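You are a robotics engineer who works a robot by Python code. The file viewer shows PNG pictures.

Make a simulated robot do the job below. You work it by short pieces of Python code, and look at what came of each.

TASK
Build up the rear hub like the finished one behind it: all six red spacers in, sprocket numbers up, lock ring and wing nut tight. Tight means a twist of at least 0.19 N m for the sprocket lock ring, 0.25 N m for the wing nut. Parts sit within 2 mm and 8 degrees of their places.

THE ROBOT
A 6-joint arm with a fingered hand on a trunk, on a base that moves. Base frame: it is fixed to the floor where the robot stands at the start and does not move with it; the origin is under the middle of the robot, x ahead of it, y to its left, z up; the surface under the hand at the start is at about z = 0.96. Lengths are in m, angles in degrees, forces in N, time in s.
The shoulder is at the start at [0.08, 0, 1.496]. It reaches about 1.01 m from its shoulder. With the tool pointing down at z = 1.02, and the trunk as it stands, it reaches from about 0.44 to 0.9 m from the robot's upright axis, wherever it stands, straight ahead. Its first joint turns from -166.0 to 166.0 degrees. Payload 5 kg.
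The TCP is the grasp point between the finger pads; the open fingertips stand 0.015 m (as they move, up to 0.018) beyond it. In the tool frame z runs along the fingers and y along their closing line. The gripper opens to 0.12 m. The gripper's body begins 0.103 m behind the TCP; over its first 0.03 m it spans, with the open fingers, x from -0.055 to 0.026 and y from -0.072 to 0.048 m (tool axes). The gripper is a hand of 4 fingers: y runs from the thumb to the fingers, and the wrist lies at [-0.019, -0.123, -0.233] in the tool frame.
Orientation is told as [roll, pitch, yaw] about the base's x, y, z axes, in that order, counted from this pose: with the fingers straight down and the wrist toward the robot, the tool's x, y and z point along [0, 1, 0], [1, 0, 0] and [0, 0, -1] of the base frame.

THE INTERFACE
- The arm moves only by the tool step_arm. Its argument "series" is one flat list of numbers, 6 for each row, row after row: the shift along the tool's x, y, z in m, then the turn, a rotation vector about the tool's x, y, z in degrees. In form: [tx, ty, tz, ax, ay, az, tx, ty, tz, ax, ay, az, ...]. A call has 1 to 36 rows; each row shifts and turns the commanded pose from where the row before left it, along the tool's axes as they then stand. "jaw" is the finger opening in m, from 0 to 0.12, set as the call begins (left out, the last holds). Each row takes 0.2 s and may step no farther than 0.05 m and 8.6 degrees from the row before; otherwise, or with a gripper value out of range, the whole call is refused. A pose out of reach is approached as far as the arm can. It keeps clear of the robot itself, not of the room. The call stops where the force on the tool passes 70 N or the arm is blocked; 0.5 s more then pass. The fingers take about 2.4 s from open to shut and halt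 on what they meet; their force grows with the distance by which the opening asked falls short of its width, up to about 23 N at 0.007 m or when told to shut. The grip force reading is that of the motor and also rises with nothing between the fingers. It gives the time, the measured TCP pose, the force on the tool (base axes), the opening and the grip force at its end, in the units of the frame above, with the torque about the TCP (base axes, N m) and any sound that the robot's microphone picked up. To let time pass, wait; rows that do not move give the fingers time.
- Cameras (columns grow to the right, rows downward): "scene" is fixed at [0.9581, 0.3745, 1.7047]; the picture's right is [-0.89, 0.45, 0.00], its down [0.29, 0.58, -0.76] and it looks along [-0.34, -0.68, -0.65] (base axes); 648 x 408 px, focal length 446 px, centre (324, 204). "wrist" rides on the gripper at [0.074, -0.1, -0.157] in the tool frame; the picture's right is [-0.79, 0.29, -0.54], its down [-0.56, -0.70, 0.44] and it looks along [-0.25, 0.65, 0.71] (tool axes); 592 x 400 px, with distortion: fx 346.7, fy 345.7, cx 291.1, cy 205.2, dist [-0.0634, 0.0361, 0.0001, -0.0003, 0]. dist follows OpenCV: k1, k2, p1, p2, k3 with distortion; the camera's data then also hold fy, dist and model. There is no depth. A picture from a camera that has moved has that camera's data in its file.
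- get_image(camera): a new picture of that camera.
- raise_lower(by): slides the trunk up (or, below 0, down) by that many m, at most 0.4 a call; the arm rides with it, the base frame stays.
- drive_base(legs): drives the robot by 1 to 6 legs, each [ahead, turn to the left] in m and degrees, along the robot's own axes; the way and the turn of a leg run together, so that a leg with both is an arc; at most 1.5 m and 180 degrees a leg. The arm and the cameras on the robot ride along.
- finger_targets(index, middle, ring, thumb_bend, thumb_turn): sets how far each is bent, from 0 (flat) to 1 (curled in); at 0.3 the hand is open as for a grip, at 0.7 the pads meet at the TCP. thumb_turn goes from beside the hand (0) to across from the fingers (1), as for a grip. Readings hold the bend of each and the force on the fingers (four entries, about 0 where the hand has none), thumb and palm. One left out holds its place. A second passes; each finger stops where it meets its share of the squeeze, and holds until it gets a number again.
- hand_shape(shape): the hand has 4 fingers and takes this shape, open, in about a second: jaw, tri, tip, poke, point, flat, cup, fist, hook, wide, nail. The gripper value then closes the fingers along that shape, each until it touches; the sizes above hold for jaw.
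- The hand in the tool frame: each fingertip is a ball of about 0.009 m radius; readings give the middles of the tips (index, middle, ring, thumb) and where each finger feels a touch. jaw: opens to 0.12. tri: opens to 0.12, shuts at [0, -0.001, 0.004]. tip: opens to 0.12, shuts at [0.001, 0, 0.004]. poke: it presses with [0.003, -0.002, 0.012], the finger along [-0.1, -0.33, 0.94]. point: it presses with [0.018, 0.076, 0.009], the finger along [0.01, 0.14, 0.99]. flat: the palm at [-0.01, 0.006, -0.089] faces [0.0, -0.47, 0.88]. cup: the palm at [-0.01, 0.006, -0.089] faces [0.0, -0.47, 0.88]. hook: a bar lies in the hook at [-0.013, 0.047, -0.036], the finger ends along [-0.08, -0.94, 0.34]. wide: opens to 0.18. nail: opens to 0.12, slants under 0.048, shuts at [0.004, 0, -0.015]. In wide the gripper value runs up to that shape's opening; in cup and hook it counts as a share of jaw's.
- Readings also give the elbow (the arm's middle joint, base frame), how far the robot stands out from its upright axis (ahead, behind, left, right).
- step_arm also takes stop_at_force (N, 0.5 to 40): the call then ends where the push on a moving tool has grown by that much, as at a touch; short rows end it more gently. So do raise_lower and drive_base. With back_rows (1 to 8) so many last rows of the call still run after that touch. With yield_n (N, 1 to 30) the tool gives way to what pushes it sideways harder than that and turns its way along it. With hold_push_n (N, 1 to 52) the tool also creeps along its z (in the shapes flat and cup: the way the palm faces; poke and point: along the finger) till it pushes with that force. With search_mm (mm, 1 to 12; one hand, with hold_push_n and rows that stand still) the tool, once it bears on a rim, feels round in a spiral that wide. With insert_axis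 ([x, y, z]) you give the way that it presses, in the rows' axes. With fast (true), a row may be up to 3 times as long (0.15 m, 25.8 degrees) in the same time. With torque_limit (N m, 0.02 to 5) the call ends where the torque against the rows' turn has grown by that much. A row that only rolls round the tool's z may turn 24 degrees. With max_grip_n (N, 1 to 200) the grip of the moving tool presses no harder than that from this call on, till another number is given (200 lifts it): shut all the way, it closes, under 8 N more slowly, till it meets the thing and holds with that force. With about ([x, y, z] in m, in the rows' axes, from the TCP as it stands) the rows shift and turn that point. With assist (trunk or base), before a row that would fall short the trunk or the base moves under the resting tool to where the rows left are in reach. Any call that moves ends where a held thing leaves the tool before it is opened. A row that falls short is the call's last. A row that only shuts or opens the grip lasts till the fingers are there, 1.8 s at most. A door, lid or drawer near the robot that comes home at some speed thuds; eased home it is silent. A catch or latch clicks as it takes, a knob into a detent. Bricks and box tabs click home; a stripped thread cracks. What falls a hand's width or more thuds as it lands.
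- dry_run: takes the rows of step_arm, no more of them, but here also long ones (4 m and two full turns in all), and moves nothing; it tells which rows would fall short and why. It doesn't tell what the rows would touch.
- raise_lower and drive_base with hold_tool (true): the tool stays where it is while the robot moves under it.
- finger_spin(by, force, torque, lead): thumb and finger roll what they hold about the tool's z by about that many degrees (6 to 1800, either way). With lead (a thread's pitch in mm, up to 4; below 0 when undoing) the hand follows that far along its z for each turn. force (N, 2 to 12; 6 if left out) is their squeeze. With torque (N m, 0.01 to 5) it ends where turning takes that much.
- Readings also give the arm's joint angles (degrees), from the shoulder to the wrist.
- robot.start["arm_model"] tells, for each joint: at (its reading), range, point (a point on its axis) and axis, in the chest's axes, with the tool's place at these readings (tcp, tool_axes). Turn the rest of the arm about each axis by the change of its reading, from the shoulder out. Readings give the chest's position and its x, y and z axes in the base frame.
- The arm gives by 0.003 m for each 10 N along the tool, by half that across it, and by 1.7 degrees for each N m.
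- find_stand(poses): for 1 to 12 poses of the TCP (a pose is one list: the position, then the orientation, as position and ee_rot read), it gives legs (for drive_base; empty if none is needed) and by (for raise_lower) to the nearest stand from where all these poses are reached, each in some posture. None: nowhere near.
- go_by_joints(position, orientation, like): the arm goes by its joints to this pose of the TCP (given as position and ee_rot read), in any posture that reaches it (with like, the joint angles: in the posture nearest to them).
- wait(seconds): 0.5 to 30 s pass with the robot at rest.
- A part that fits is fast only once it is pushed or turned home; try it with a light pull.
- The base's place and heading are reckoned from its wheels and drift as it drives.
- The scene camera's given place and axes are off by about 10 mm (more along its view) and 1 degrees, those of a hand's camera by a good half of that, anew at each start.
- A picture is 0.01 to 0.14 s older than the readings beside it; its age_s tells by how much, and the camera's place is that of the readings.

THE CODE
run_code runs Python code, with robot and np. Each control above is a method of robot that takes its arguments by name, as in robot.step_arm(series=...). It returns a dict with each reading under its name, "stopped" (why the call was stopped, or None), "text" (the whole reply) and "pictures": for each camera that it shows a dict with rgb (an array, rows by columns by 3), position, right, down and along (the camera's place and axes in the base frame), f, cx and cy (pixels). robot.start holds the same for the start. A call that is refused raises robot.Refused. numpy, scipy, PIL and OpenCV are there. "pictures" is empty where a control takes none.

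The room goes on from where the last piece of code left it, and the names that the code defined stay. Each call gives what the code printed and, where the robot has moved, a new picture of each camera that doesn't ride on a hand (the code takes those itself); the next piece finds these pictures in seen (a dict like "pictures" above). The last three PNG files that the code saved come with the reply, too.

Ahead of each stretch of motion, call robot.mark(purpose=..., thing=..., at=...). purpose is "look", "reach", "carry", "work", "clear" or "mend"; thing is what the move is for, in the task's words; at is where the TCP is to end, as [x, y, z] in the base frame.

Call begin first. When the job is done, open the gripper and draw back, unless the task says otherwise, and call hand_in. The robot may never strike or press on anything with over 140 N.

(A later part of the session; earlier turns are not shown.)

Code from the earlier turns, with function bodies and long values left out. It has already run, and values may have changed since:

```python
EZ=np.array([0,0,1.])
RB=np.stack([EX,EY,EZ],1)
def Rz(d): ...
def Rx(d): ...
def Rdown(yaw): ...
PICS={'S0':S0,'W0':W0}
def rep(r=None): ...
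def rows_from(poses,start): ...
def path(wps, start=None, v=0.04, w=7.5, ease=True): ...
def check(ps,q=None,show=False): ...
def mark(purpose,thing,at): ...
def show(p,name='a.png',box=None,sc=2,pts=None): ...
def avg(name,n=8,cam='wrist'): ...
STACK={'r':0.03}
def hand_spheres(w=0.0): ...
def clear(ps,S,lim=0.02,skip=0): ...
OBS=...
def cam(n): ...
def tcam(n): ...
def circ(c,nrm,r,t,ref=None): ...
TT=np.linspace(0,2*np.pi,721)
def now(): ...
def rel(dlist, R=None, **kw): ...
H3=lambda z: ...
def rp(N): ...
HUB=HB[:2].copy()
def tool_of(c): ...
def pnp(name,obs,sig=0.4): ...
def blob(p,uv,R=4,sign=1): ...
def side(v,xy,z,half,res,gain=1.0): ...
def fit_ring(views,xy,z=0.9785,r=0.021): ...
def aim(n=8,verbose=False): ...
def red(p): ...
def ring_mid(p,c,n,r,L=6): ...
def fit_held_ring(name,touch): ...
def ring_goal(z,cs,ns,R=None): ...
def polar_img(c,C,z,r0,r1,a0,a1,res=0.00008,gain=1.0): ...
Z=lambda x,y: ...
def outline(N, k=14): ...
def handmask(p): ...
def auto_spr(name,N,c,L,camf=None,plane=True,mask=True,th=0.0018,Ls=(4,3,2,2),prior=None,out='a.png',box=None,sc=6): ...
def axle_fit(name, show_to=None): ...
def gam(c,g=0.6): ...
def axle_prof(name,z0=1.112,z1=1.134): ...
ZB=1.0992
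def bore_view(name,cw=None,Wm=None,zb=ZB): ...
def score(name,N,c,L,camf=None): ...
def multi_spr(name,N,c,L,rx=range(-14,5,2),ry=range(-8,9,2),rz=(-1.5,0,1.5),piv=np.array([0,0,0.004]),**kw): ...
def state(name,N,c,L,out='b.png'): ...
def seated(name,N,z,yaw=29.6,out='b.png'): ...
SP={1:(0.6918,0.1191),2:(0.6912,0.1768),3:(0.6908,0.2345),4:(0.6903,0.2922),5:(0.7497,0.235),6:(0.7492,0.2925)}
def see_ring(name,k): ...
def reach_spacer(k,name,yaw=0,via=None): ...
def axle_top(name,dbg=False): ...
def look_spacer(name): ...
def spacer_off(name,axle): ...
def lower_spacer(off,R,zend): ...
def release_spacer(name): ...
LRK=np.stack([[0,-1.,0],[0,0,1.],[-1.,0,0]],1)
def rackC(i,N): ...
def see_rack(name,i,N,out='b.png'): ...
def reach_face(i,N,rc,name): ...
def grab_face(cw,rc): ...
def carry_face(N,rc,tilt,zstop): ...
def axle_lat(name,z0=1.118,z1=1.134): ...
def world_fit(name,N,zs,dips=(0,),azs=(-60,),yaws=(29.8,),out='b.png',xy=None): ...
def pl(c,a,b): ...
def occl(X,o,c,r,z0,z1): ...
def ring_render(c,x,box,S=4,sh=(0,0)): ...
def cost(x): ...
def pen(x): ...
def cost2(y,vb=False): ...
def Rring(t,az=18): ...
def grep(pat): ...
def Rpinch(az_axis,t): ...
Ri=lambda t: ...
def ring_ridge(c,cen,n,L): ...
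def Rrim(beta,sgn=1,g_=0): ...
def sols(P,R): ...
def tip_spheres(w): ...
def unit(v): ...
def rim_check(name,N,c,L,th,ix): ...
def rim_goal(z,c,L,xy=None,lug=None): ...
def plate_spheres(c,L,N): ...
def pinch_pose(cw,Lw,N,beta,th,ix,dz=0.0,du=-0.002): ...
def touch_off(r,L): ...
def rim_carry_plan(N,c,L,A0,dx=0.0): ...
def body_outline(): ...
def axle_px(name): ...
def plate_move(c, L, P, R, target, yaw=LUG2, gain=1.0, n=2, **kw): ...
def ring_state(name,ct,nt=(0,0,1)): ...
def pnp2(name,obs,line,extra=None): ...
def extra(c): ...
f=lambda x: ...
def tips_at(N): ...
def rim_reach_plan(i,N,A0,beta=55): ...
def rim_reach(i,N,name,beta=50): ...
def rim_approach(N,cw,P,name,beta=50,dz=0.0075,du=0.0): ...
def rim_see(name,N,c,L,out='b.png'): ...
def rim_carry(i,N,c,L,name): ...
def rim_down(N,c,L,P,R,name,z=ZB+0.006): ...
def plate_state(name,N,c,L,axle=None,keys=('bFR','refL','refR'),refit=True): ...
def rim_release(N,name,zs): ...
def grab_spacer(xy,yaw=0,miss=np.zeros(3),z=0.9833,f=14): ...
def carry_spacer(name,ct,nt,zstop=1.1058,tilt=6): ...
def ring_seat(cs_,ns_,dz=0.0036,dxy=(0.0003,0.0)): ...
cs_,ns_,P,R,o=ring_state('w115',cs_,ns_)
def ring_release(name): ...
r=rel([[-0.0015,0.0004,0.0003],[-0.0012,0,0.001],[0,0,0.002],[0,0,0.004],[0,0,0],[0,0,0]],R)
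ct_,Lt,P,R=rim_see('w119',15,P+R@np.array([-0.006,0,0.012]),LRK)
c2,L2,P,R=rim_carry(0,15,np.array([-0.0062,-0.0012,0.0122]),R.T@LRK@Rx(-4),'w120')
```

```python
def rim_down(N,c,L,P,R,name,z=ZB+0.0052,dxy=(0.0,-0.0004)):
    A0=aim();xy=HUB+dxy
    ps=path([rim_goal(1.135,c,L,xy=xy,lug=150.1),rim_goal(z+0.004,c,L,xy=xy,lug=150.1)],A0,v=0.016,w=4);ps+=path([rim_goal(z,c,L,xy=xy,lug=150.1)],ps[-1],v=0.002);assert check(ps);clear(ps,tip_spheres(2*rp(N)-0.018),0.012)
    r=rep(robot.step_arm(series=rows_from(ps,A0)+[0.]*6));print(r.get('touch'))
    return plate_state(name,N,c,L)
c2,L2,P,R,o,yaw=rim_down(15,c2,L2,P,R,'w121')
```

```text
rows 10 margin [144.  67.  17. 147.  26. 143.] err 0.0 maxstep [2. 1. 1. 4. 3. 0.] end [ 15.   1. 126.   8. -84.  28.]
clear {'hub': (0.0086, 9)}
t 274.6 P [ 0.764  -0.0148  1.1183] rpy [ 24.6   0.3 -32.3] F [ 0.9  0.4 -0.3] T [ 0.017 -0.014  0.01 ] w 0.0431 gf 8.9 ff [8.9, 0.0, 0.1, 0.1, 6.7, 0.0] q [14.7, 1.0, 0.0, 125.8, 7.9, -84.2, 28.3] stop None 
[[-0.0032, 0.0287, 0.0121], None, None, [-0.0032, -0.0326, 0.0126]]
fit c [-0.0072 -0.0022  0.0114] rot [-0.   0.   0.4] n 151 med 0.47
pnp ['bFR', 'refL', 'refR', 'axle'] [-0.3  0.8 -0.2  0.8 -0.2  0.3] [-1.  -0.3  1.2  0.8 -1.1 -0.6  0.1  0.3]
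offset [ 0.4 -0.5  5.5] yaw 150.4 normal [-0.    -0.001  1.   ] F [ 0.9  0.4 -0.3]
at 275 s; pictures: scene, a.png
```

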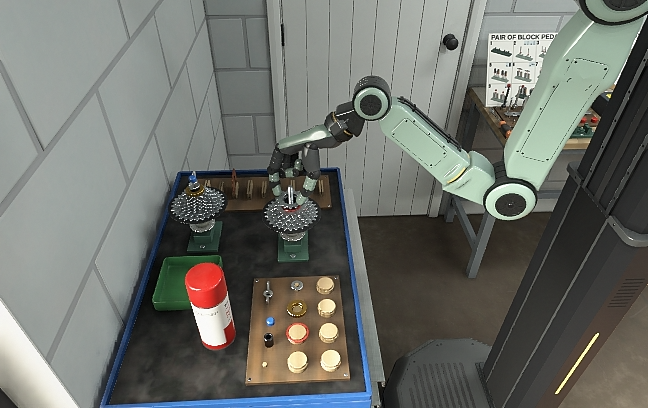

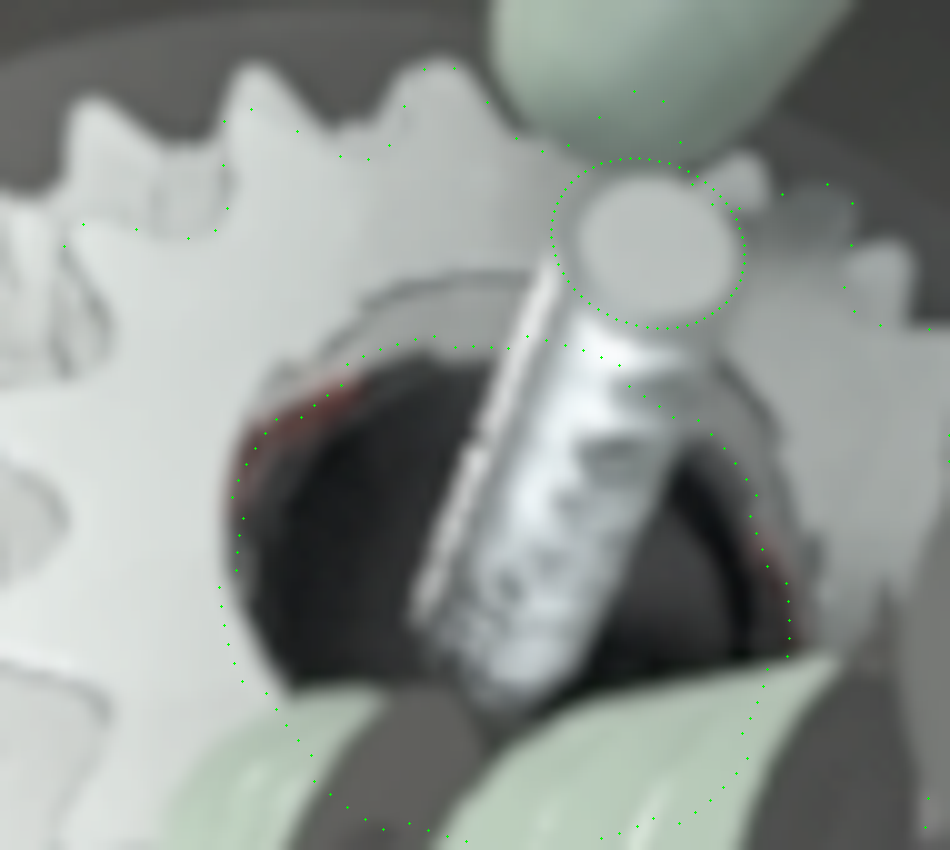

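```python
import inspect
print(c2,L2,P,R);print(aim())
r=rel([[0.0001,0.0001,-0.002],[0.0001,0,-0.002],[0.0001,0,-0.002],[0,0,-0.0015]],R,stop_at_force=3)
print(r.get('touch'))
c2,L2,P,R,o,yaw=plate_state('w122',15,c2,L2)
```

```text
[-0.0072 -0.0022  0.0114] [[-0.0435 -0.9085  0.4156]
 [-0.9989  0.0459 -0.0042]
 [-0.0153 -0.4153 -0.9095]] [ 0.7645 -0.0141  1.1181] [[ 0.4858  0.8463  0.2186]
 [ 0.7683 -0.5327  0.3549]
 [ 0.4168 -0.0044 -0.909 ]]
(array([ 0.7639, -0.0143,  1.1176]), array([[ 0.4846,  0.8471,  0.218 ],
       [ 0.7695, -0.5314,  0.3541],
       [ 0.4158, -0.0039, -0.9094]]))
t 276.2 P [ 0.7635 -0.0134  1.1114] rpy [ 24.6   0.3 -32.3] F [ 0.1 -0.2  0.2] T [-0.054 -0.002 -0.02 ] w 0.0431 gf 9.0 ff [9.0, 0.1, 0.0, 0.0, 8.1, 0.0] q [14.7, 0.5, 0.0, 125.3, 7.9, -83.1, 28.2] stop stopped in row 4: the force on the tool changed by as much as was asked; the commanded pose now lies on the row's line, as far along as the tool got 
[[-0.0029, 0.0292, 0.0134], None, None, [-0.0017, -0.0327, 0.0142]]
fit c [-0.007  -0.0022  0.0114] rot [ 5.6  0.  -1. ] n 151 med 0.5
pnp ['bFR', 'refL', 'refR', 'axle'] [ 0.   0.7 -0.3 -0.3  1.5 -0.3] [-0.5  0.4  2.4  1.  -0.7 -0.3 -0.5 -0.4]
offset [ 0.2  0.4 -0.6] yaw 149.5 normal [0.05  0.085 0.995] F [ 0.1 -0.2  0.2]
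at 276 s; pictures: scene, a.png
```

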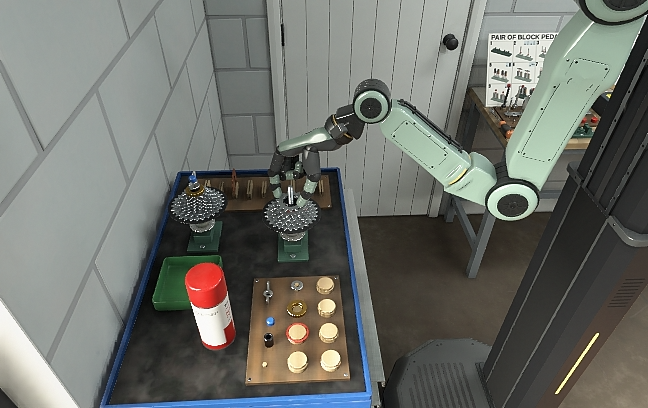

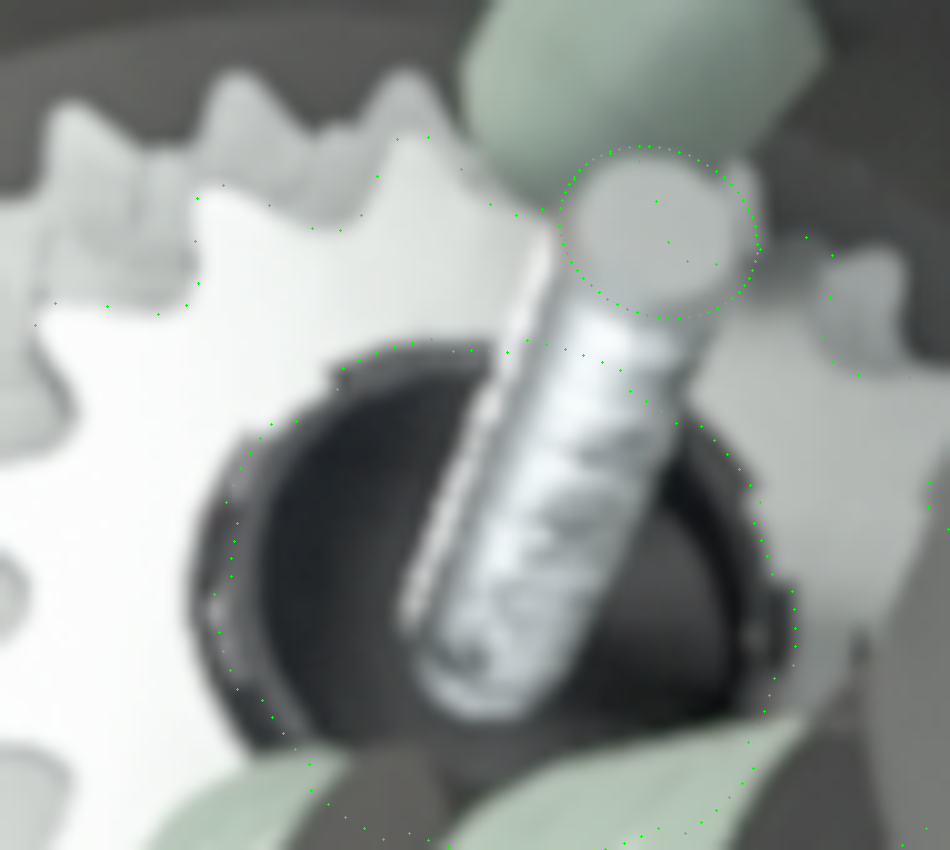

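```python
r=rel([[-0.0002,-0.0004,-0.0001],[-0.0001,-0.0004,-0.0002],[0,0,-0.0003],[0,0,0]],R,stop_at_force=3)
print(r.get('touch'))
c2,L2,P,R,o,yaw=plate_state('w123',15,c2,L2)
```

```text
t 277.3 P [ 0.7647 -0.0148  1.1112] rpy [ 24.6   0.3 -32.3] F [-0.5 -0.  -0.2] T [-0.013  0.005 -0.01 ] w 0.0431 gf 9.3 ff [8.2, 0.1, 0.0, 0.1, 7.0, 0.0] q [14.9, 0.4, 0.0, 125.1, 8.0, -82.9, 28.0] stop None 
[[-0.0032, 0.0293, 0.0116], None, None, [-0.0029, -0.0326, 0.0136]]
fit c [-0.007  -0.0017  0.0114] rot [-0.   0.  -0.5] n 153 med 0.52
pnp ['bFR', 'refL', 'refR', 'axle'] [0.1 0.7 0.  0.5 2.3 0.9] [-0.7  1.   1.4  0.8 -1.1 -0.1 -0.1 -0.8]
offset [ 1.  -1.2 -1.7] yaw 149.0 normal [0.051 0.082 0.995] F [-0.5 -0.  -0.2]
at 277 s; pictures: scene, a.png
```

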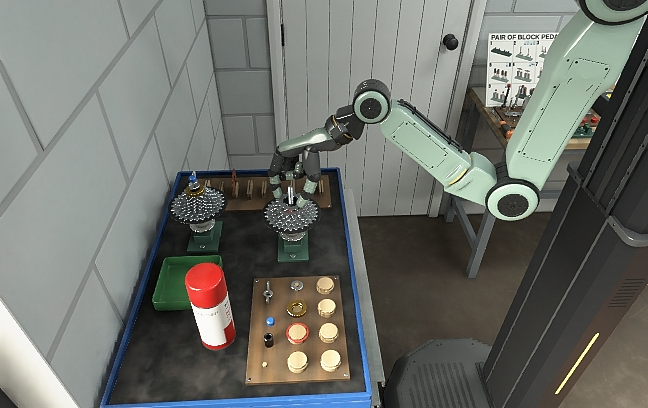

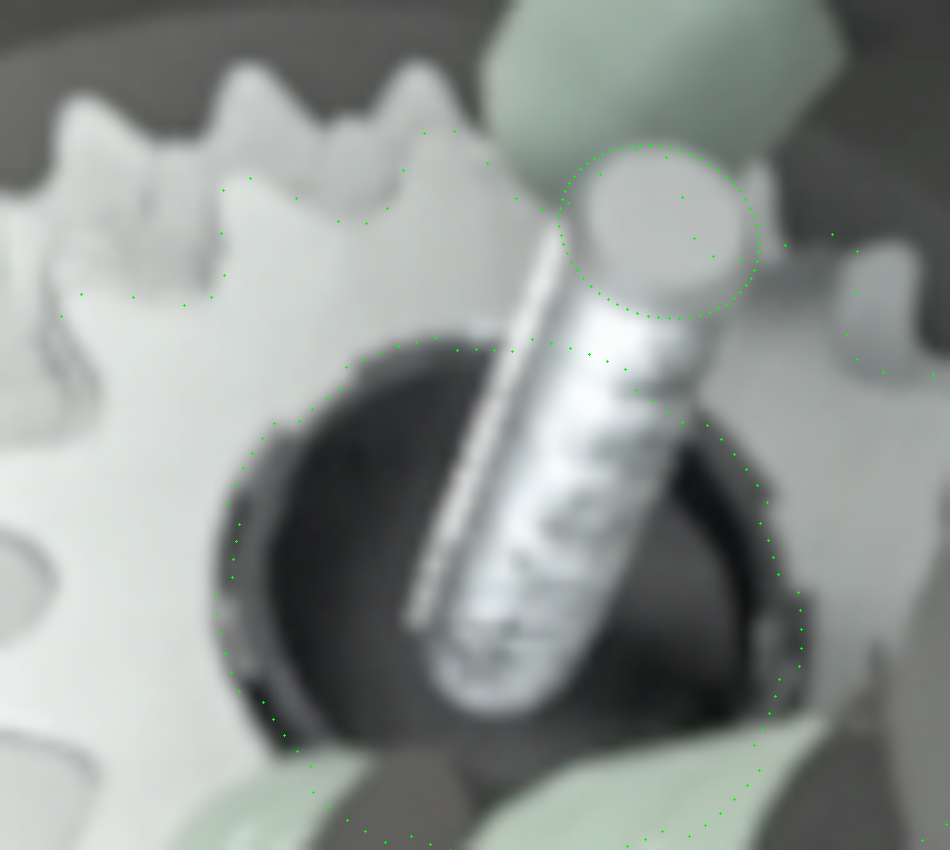

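```python
cw_=P+R@c2
r=plate_move(c2,L2,P,R,cw_+[-0.0003,0.0003,-0.0012],yaw=149.6,n=3,stop_at_force=3)
print(r.get('touch'))
c2,L2,P,R,o,yaw=plate_state('w124',15,c2,L2)
```

```text
aim-now [-0.8 -0.3  0.3]
t 278.3 P [ 0.7632 -0.0162  1.1103] rpy [ 30.1   0.1 -31.8] F [ 0.6  0.9 -0.3] T [0.   0.   0.01] w 0.0431 gf 8.7 ff [8.9, 0.0, 0.0, 0.1, 6.9, 0.0] q [18.3, -1.2, 0.0, 124.5, 14.7, -79.2, 27.0] stop None 
[[-0.0031, 0.0296, 0.0115], None, None, [-0.0032, -0.0328, 0.0136]]
fit c [-0.0064 -0.0016  0.0114] rot [-0.1 -0.   0.1] n 153 med 0.48
pnp ['bFR', 'refL', 'refR', 'axle'] [ 0.   0.8 -0.4 -0.4  2.9 -0.2] [-0.1  0.6  1.6  0.9 -0.6  0.3 -0.6 -0.6]
offset [ 0.7  0.1 -2.4] yaw 149.5 normal [-0.003  0.004  1.   ] F [ 0.6  0.9 -0.3]
at 278 s; pictures: scene, a.png
```

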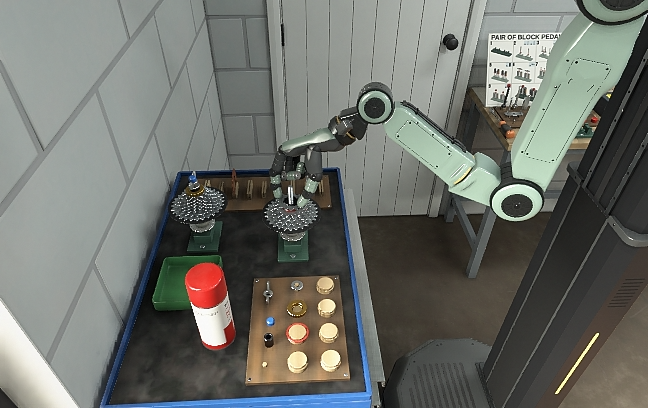

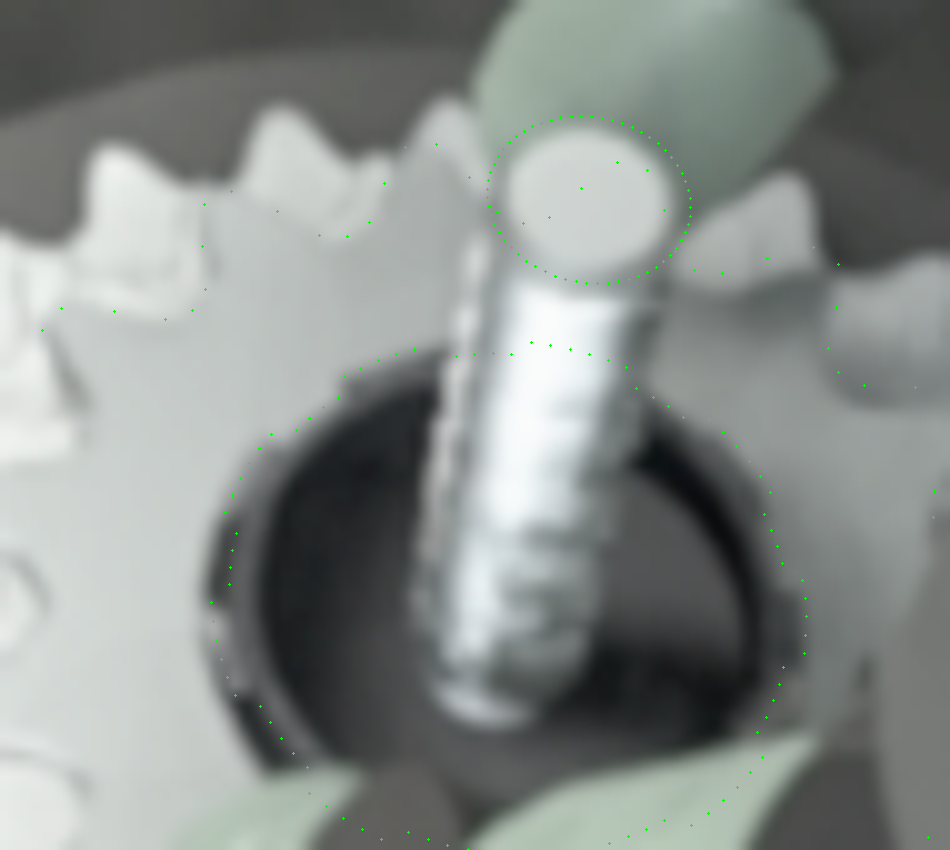

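```python
r=rel([[0.0001,0,-0.002],[0.0001,0,-0.002],[0,0,-0.002],[0,0,-0.0015]],R,stop_at_force=3.5)
print(r.get('touch'))
c2,L2,P,R,o,yaw=plate_state('w125',15,c2,L2)
```

```text
t 279.5 P [ 0.7634 -0.0174  1.1031] rpy [ 30.1   0.1 -31.8] F [0.2 0.2 0.3] T [-0.019  0.068 -0.01 ] w 0.0434 gf 8.8 ff [9.5, 0.1, 0.1, 0.1, 8.5, 0.0] q [18.2, -1.6, 0.0, 123.6, 14.7, -78.0, 26.6] stop None 
[[-0.003, 0.029, 0.0122], None, None, [-0.0023, -0.0321, 0.0142]]
fit c [-0.0064 -0.0016  0.0114] rot [-0.1  0.   0.3] n 156 med 0.62
pnp ['bFR', 'refL', 'refR', 'axle'] [ 0.4  2.2  0.1 -0.3  1.1  0. ] [-0.6  0.5  1.5  0.7 -0.5 -0.4 -0.6 -0.4]
offset [ 1.7 -0.4 -9.2] yaw 149.8 normal [-0.005  0.003  1.   ] F [0.2 0.2 0.3]
at 279 s; pictures: scene, a.png
```

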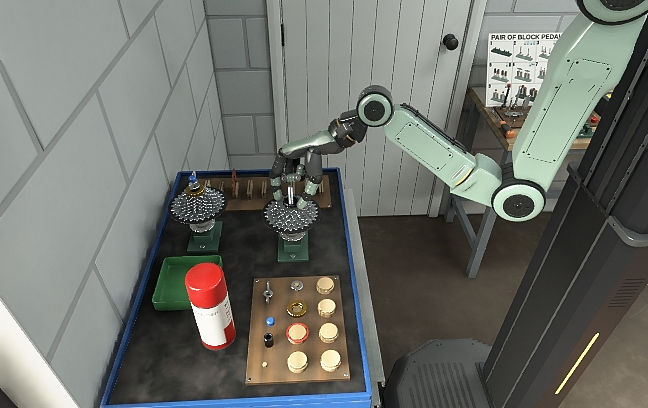

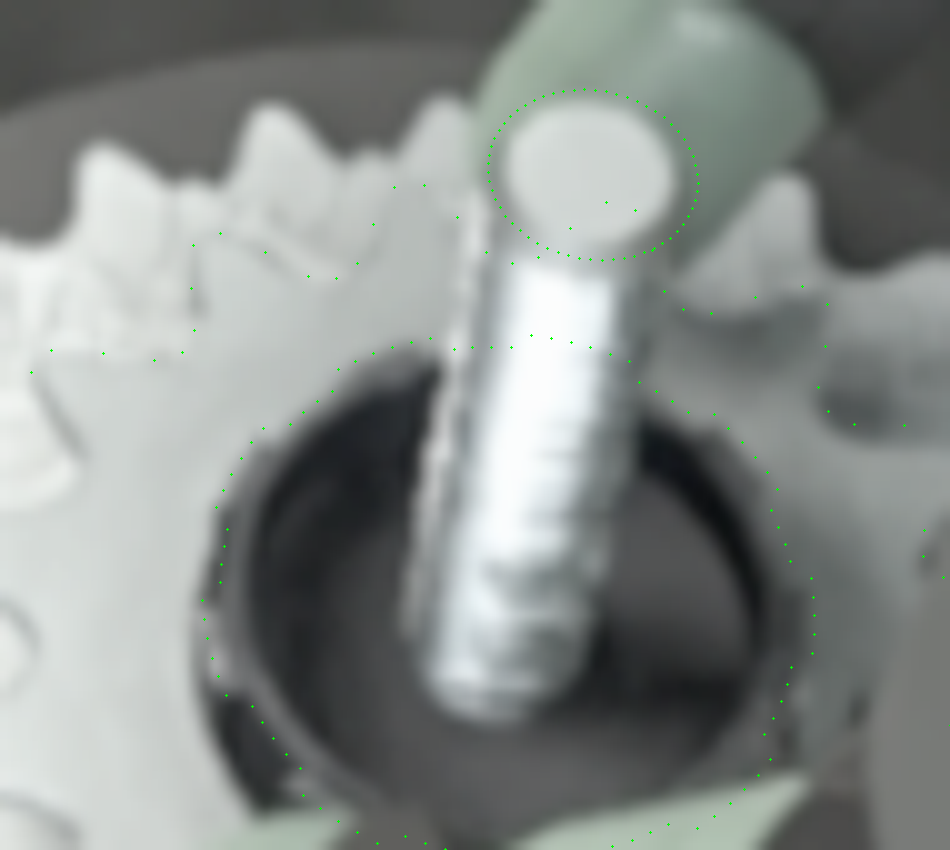

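```python
r=rel([[0,0.0002,-0.001],[0,0.0001,-0.001],[0,0,-0.001],[0,0,-0.0005]],R,stop_at_force=3)
print(r.get('touch'))
c2,L2,P,R,o,yaw=plate_state('w126',15,c2,L2)
```

```text
t 280.7 P [ 0.7631 -0.0153  1.1028] rpy [ 29.9   0.1 -31.9] F [ 1.4 -0.3  0.7] T [-0.04   0.015 -0.02 ] w 0.0434 gf 8.9 ff [9.6, 0.0, 0.0, 0.0, 9.2, 0.1] q [18.1, -1.7, 0.0, 123.6, 14.6, -78.0, 26.7] stop stopped in row 4: the force on the tool changed by as much as was asked; the commanded pose now lies on the row's line, as far along as the tool got 
[[-0.0029, 0.0288, 0.0132], None, None, [-0.0017, -0.0323, 0.0129]]
fit c [-0.0068 -0.0018  0.0114] rot [ 0.  -0.   0.6] n 150 med 0.79
pnp ['bFR', 'refL', 'refR', 'axle'] [ 0.4  1.6 -0.2 -0.8  0.9 -0.2] [-0.1  0.3  1.6  0.8 -0.6 -0.5 -0.8 -0.3]
offset [  0.9   0.4 -10.2] yaw 150.3 normal [-0.003  0.005  1.   ] F [ 1.4 -0.3  0.7]
at 281 s; pictures: scene, a.png
```

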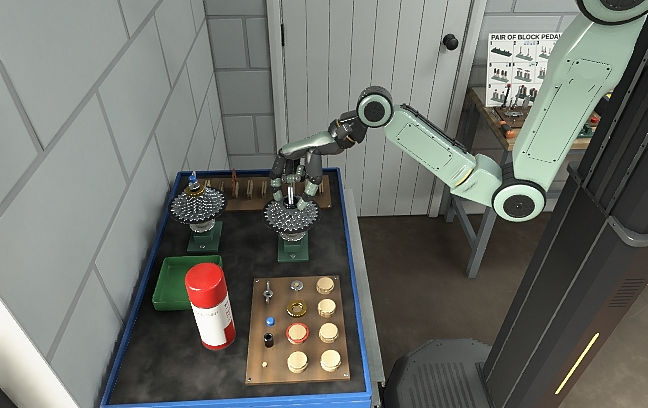

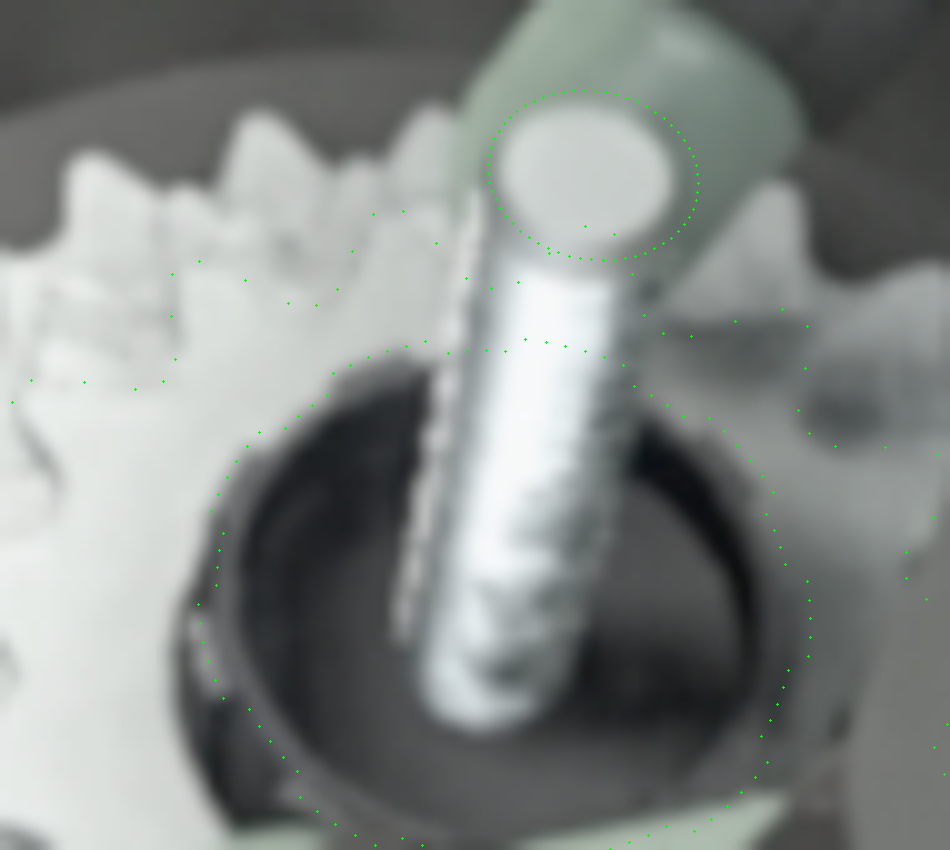

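```python
rim_release(15,'w127',1.092)
```

```text
rows 7 margin [145.  64.  18. 149.  13. 145.] err 0.0 maxstep [4. 3. 2. 7. 6. 2.] end [   5.   10.  129.  -10. -102.   23.]
clear {'hub': (0.0111, 0)}
t 283.2 P [ 0.7599 -0.0105  1.165 ] rpy [  7.7   0.  -30.3] F [ 0.5 -0.2 -0.4] T [ 0.03  -0.019  0.02 ] w 0.053 gf 0.3 ff [0.1, 0.0, 0.1, 0.0, 0.0, 0.1] q [5.2, 9.9, 0.0, 129.2, -9.4, -102.2, 22.7] stop None 
pnp ['bFR', 'refL', 'axle'] [-0.3  0.5  0.   1.1  2.9  0.6] [-1.9  0.6  0.4  1.5  0.5 -0.9]
fit c [ 0.762  -0.0162  1.0862] rot [ 0.1 -0.1 -0. ] n 205 med 0.35
off [ 0.0007 -0.0022] z 1.0862 yaw 150.5 dip 0.9 toward 122
at 283 s; pictures: scene, b.png
```

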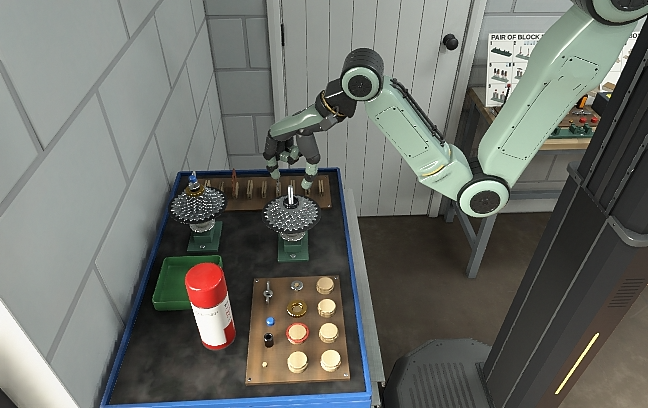

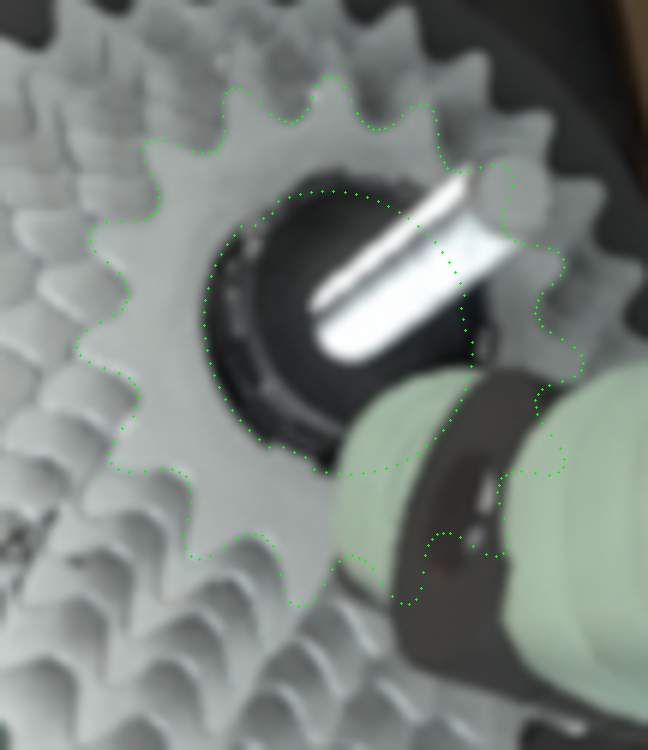

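```python
STACK['discs'].append((0.0332,1.0922))
c=cam('w127');print(c['position'] if 'position' in c else c.keys())
show(gam(c,0.9),'a.png',(180,200,340,360),6,pts=np.r_[body_outline()[::2],circ(H3(1.1386),EZ,0.005,TT[::12])])
show(gam(tcam('w120'),0.9),'b.png',(150,150,420,380),4)
avg('Stmp',8,'scene');show(gam(cam('Stmp'),0.8),'c.png',(255,170,325,240),13)
```

```text
[0.6988 0.0873 1.3236]
at 283 s; pictures: a.png, b.png, c.png
```

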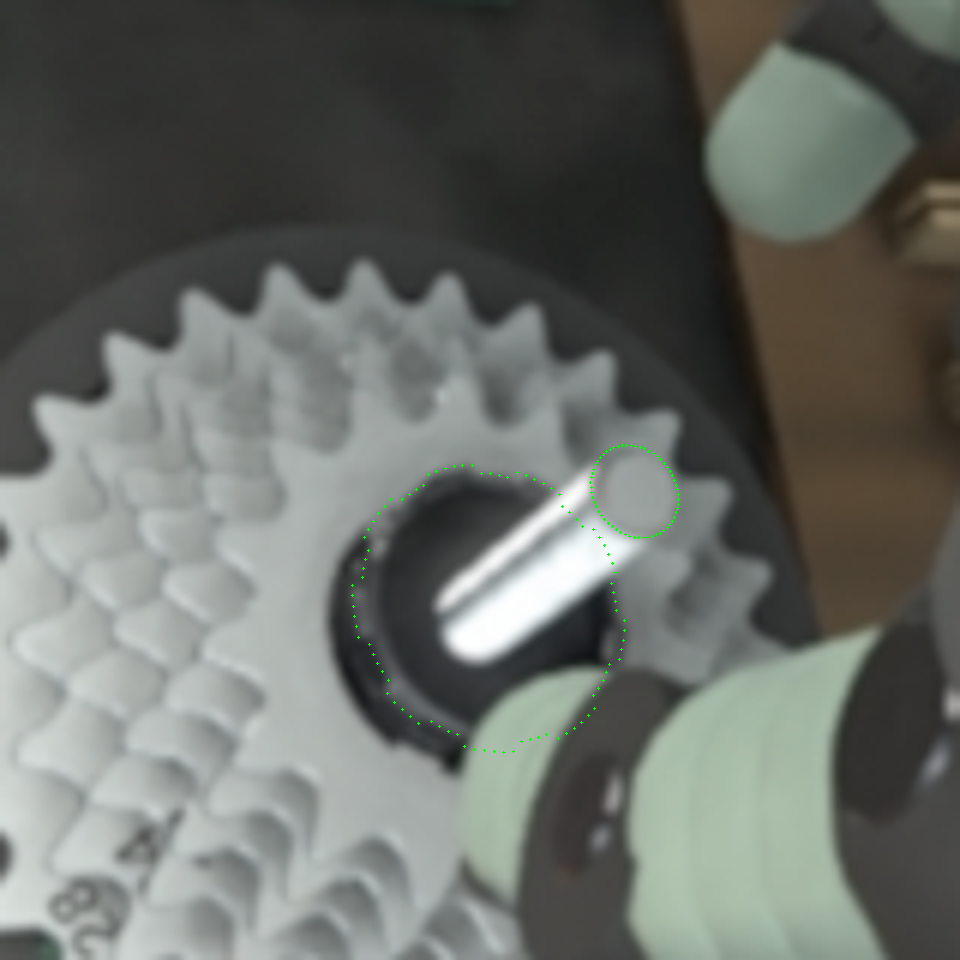

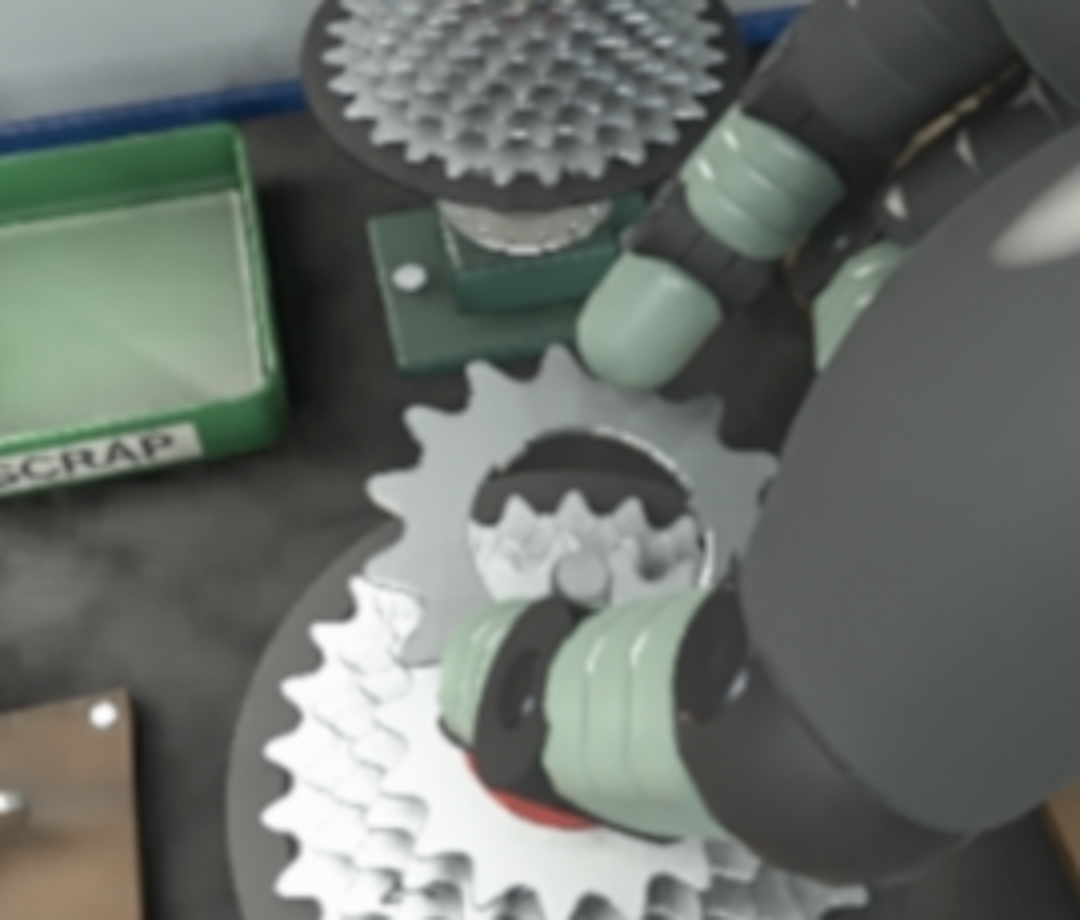

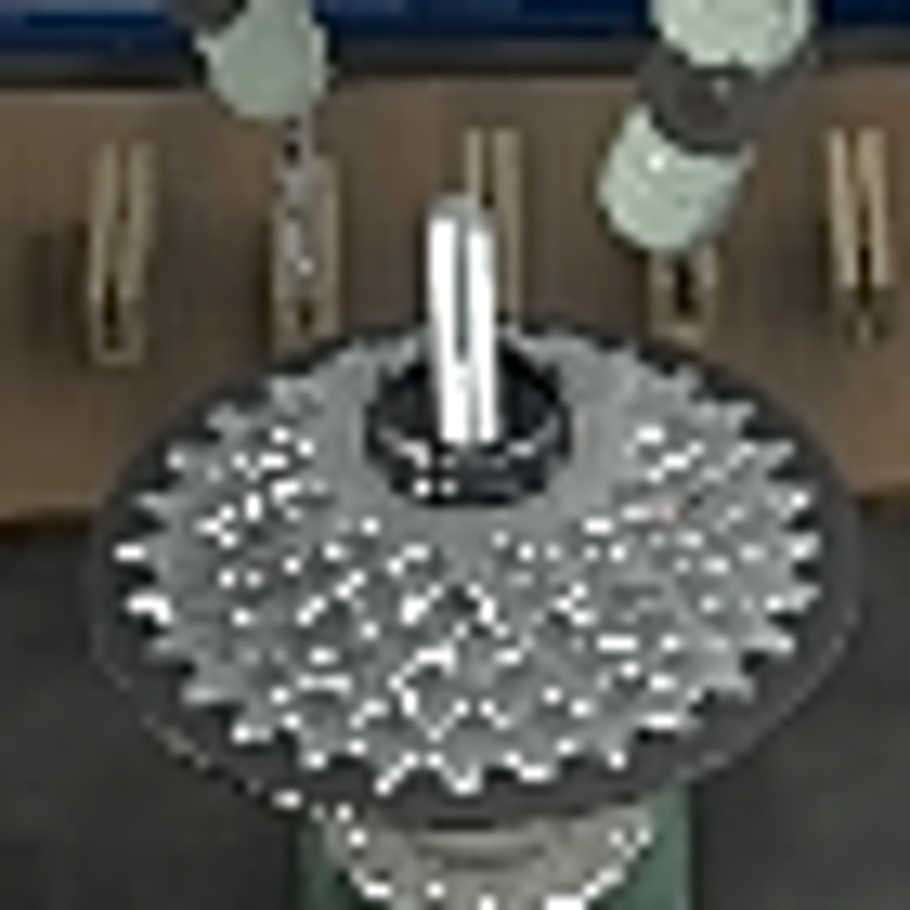

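```python
c=cam('w127')
for N,z,yw in [(15,1.0922,150.3),(17,1.0873,150.3),(19,1.0823,150.3),(28,1.0676,30)]:
    one=score('w127',N,None,None,camf=c)
    sc=[(one(np.r_[HUB+[0.0005,-0.0005],zz],Rz(yw)),zz) for zz in np.arange(z-0.008,z+0.004,0.0005)]
    print(N,z,'best z %.4f'%max(sc)[1],'score %.1f'%max(sc)[0])
print([k for k in PICS if k.startswith('w11')])
show(gam(tcam('w118'),0.9),'b.png',(200,180,400,380),5)
show(gam(tcam('w117'),0.9),'a.png',(150,150,420,380),4)
```

```text
15 1.0922 best z 1.0892 score 54.3
17 1.0873 best z 1.0853 score 40.8
19 1.0823 best z 1.0823 score 35.4
28 1.0676 best z 1.0661 score 67.4
['w11', 'w110', 'w111', 'w112', 'w113', 'w114', 'w115', 'w116', 'w117', 'w118', 'w119']
at 283 s; pictures: b.png, a.png
```

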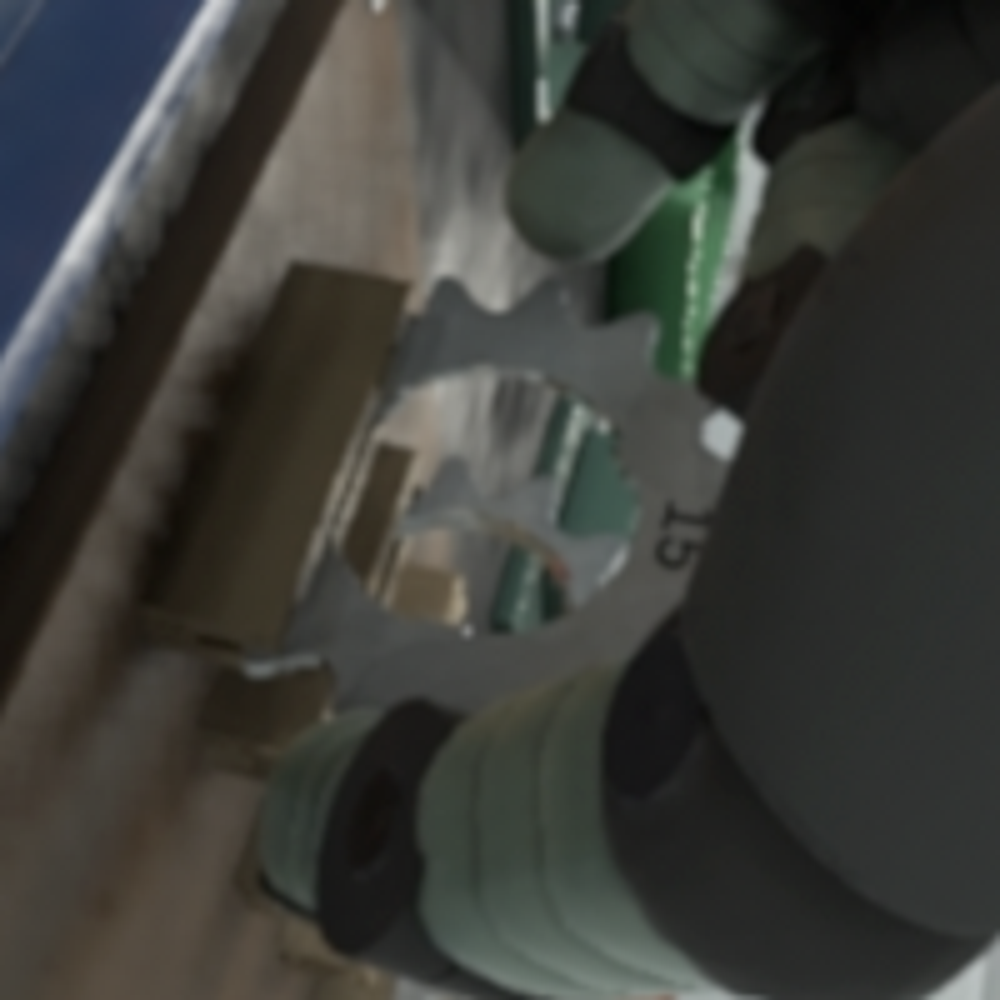

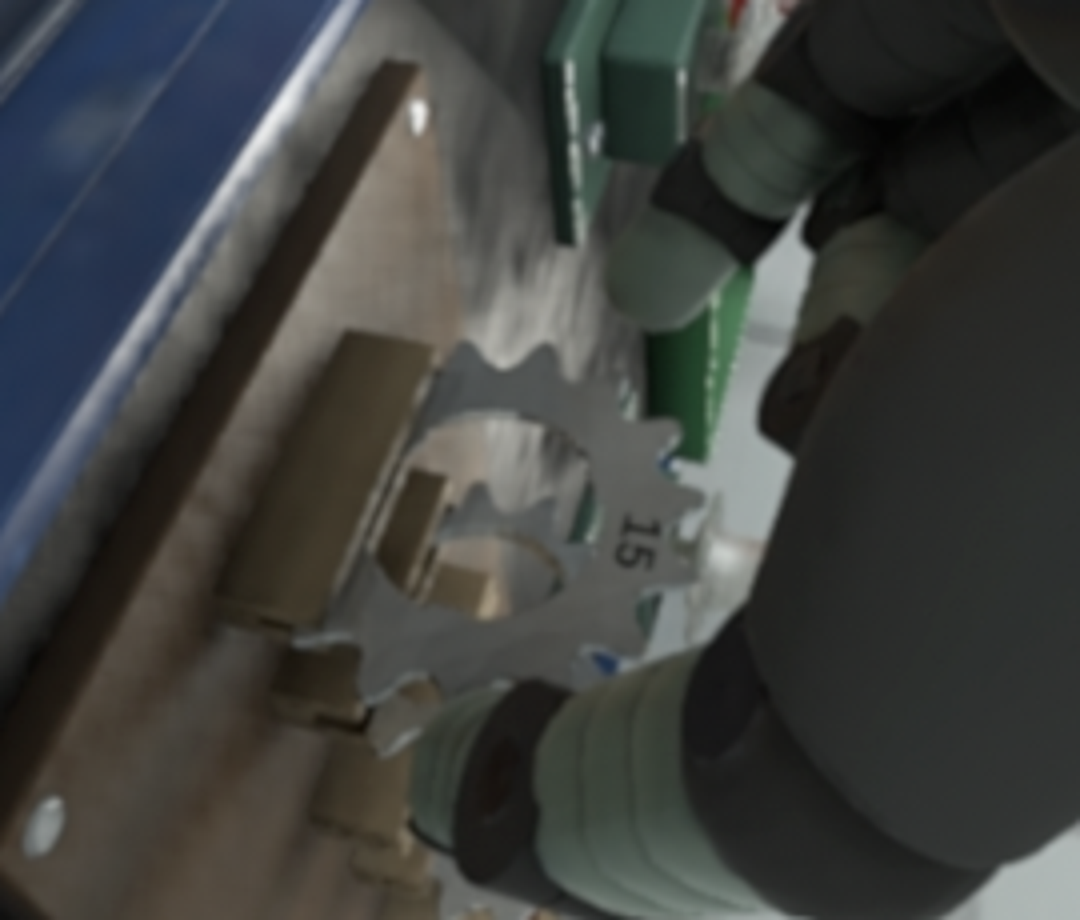

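```python
print(cs_,ns_)
try: print(OBS)
except Exception as e: print(e)
print(SP)
for yaw in (-55,-47,-40,-35,-30,-20,0,20,35,47):
    print(yaw,end=' ');clear([(np.r_[SP[5],0.986]-Rdown(yaw)@[0.0003,0.001,0],Rdown(yaw))],hand_spheres(0.046),0.02)
show(gam(cam('w110'),0.8),'a.png',None,2)
```

```text
[0.0001 0.0009 0.0039] [-0.039  -0.0098  0.9992]
{'bNR': {'W0': (214.75, 30.75), 'w1': (188.25, 84.25), 'w2': (178.25, 156.75), 'S1': (335.2857142857143, 277.42857142857144), 'w16': (401.75, 25.25)}, 'bFR': {'W0': (325.75, 19.75), 'w1': (296.25, 58.25), 'w2': (265.75, 119.75), 'S1': (256.42857142857144, 280.0)}, 'bNL': {'w2': (69.25, 13.25), 'S1': (345.2857142857143, 374.57142857142856), 'w10': (461.45, 385.95)}, 'hubL': {'W0': (331.25, 75.75), 'w1': (296.25, 115.25), 'w2': (261.75, 171.25), 'S1': (292.41666666666663, 255.41666666666669), 'w15': (359.25, 123.75)}, 'hubR': {'w2': (296.75, 217.25), 'w3': (69.25, 152.75), 'w9': (313.25, 79.25), 'w10': (298.75, 154.75), 'w12': (255.25, 204.75)}, 'rNL': {'w2': (300.75, 316.75), 'w3': (97.75, 281.25), 'S1': (328.5625, 205.5625), 'w15': (176.25, 85.25), 'w16': (146.75, 114.25), 'w12': (313.25, 62.25)}, 'rNR': {'w2': (364.25, 397.75), 'w3': (215.25, 344.75), 'S1': (325.8125, 176.1875), 'w15': (105.75, 111.25), 'w16': (74.25, 140.25)}, 'rFL': {'w6': (142.75, 274.75), 'w7': (162.25, 261.75), 'w13': (173.58333333333334, 234.41666666666666), 'w14': (179.15, 219.75)}, 'refL': {'w3': (149.25, 43.25), 'w5': (94.25, 88.25), 'w9': (181.75, 151.25), 'S1': (201.91666666666666, 245.91666666666669), 'w10': (163.25, 212.65), 'w12': (131.25, 249.25)}, 'refR': {'w3': (198.75, 80.25), 'w5': (157.25, 131.25), 'w9': (142.75, 99.25), 'w10': (125.75, 158.25), 'w12': (90.75, 197.25)}, '28a': {'w3': (269.42857142857144, 85.28571428571428), 'w5': (243.25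, 138.91666666666666), 'w6': (156.75, 330.25), 'w7': (184.75, 321.25), 'w9': (44.55, 57.05), 'w10': (27.25, 114.25)}, '28b': {'w3': (291.8571428571429, 78.42857142857143), 'w5': (269.9166666666667, 132.91666666666666), 'w6': (195.75, 333.75), 'w7': (231.75, 325.75)}, '28c': {'w3': (312.7142857142857, 95.42857142857143), 'w5': (295.58333333333337, 152.41666666666666), 'w6': (240.25, 355.75), 'w7': (283.75, 353.75)}, '28d': {'w3': (309.2857142857143, 117.57142857142857), 'w5': (292.91666666666663, 175.75), 'w6': (241.25, 374.25), 'w7': (279.75, 372.25)}, 'refC1': {'w3': (192.25, 97.75), 'w5': (146.75, 155.75), 'w9': (161.75, 83.25)}, 'refC2': {'w3': (211.75, 76.75), 'w5': (175.75, 123.25), 'w9': (124.25, 99.25), 'w10': (108.25, 156.25)}, 'refC3': {'w3': (128.75, 52.25), 'w5': (65.75, 102.25), 'w9': (205.75, 149.25), 'S1': (217.58333333333331, 249.91666666666669), 'w10': (188.25, 213.75)}, 'hubC1': {'w2': (283.75, 234.75), 'w3': (51.25, 181.75), 'w9': (346.25, 57.75), 'w15': (269.75, 110.75), 'w16': (247.75, 144.75)}, 'hubC2': {'w2': (311.25, 211.75), 'w3': (97.75, 141.25), 'w9': (281.75, 78.75), 'w5': (9.25, 231.75), 'w10': (265.75, 150.25), 'w12': (224.75, 198.25)}, 'hubC3': {'W0': (301.25, 79.75), 'w1': (267.25, 121.25), 'w2': (238.75, 177.25), 'S1': (308.41666666666663, 258.75), 'w15': (359.75, 89.25), 'w16': (345.25, 122.25)}, 'axle': {'w10': (233.55, 346.55), 'w16': (233.33333333333334, 335.77777777777777), 'w1': (459.9166666666667, 15.75), 'S1': (289.9375, 185.5625)}}
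{1: (0.6918, 0.1191), 2: (0.6912, 0.1768), 3: (0.6908, 0.2345), 4: (0.6903, 0.2922), 5: (0.7497, 0.235), 6: (0.7492, 0.2925)}
-55 clear {'table': (0.0045, 0), 'board': (-0.0175, 0)}
-47 clear {'table': (0.0045, 0), 'board': (-0.0175, 0)}
-40 clear {'table': (0.0045, 0), 'board': (-0.0175, 0)}
-35 clear {'table': (0.0045, 0), 'board': (-0.0175, 0)}
-30 clear {'table': (0.0045, 0), 'board': (-0.0175, 0)}
-20 clear {'table': (0.0045, 0), 'board': (-0.0175, 0)}
0 clear {'table': (0.0045, 0), 'board': (-0.0175, 0)}
20 clear {'table': (0.0045, 0), 'board': (-0.0175, 0)}
35 clear {'table': (0.0045, 0), 'board': (-0.0175, 0)}
47 clear {'table': (0.0045, 0), 'board': (-0.0175, 0)}
at 283 s; pictures: a.png
```

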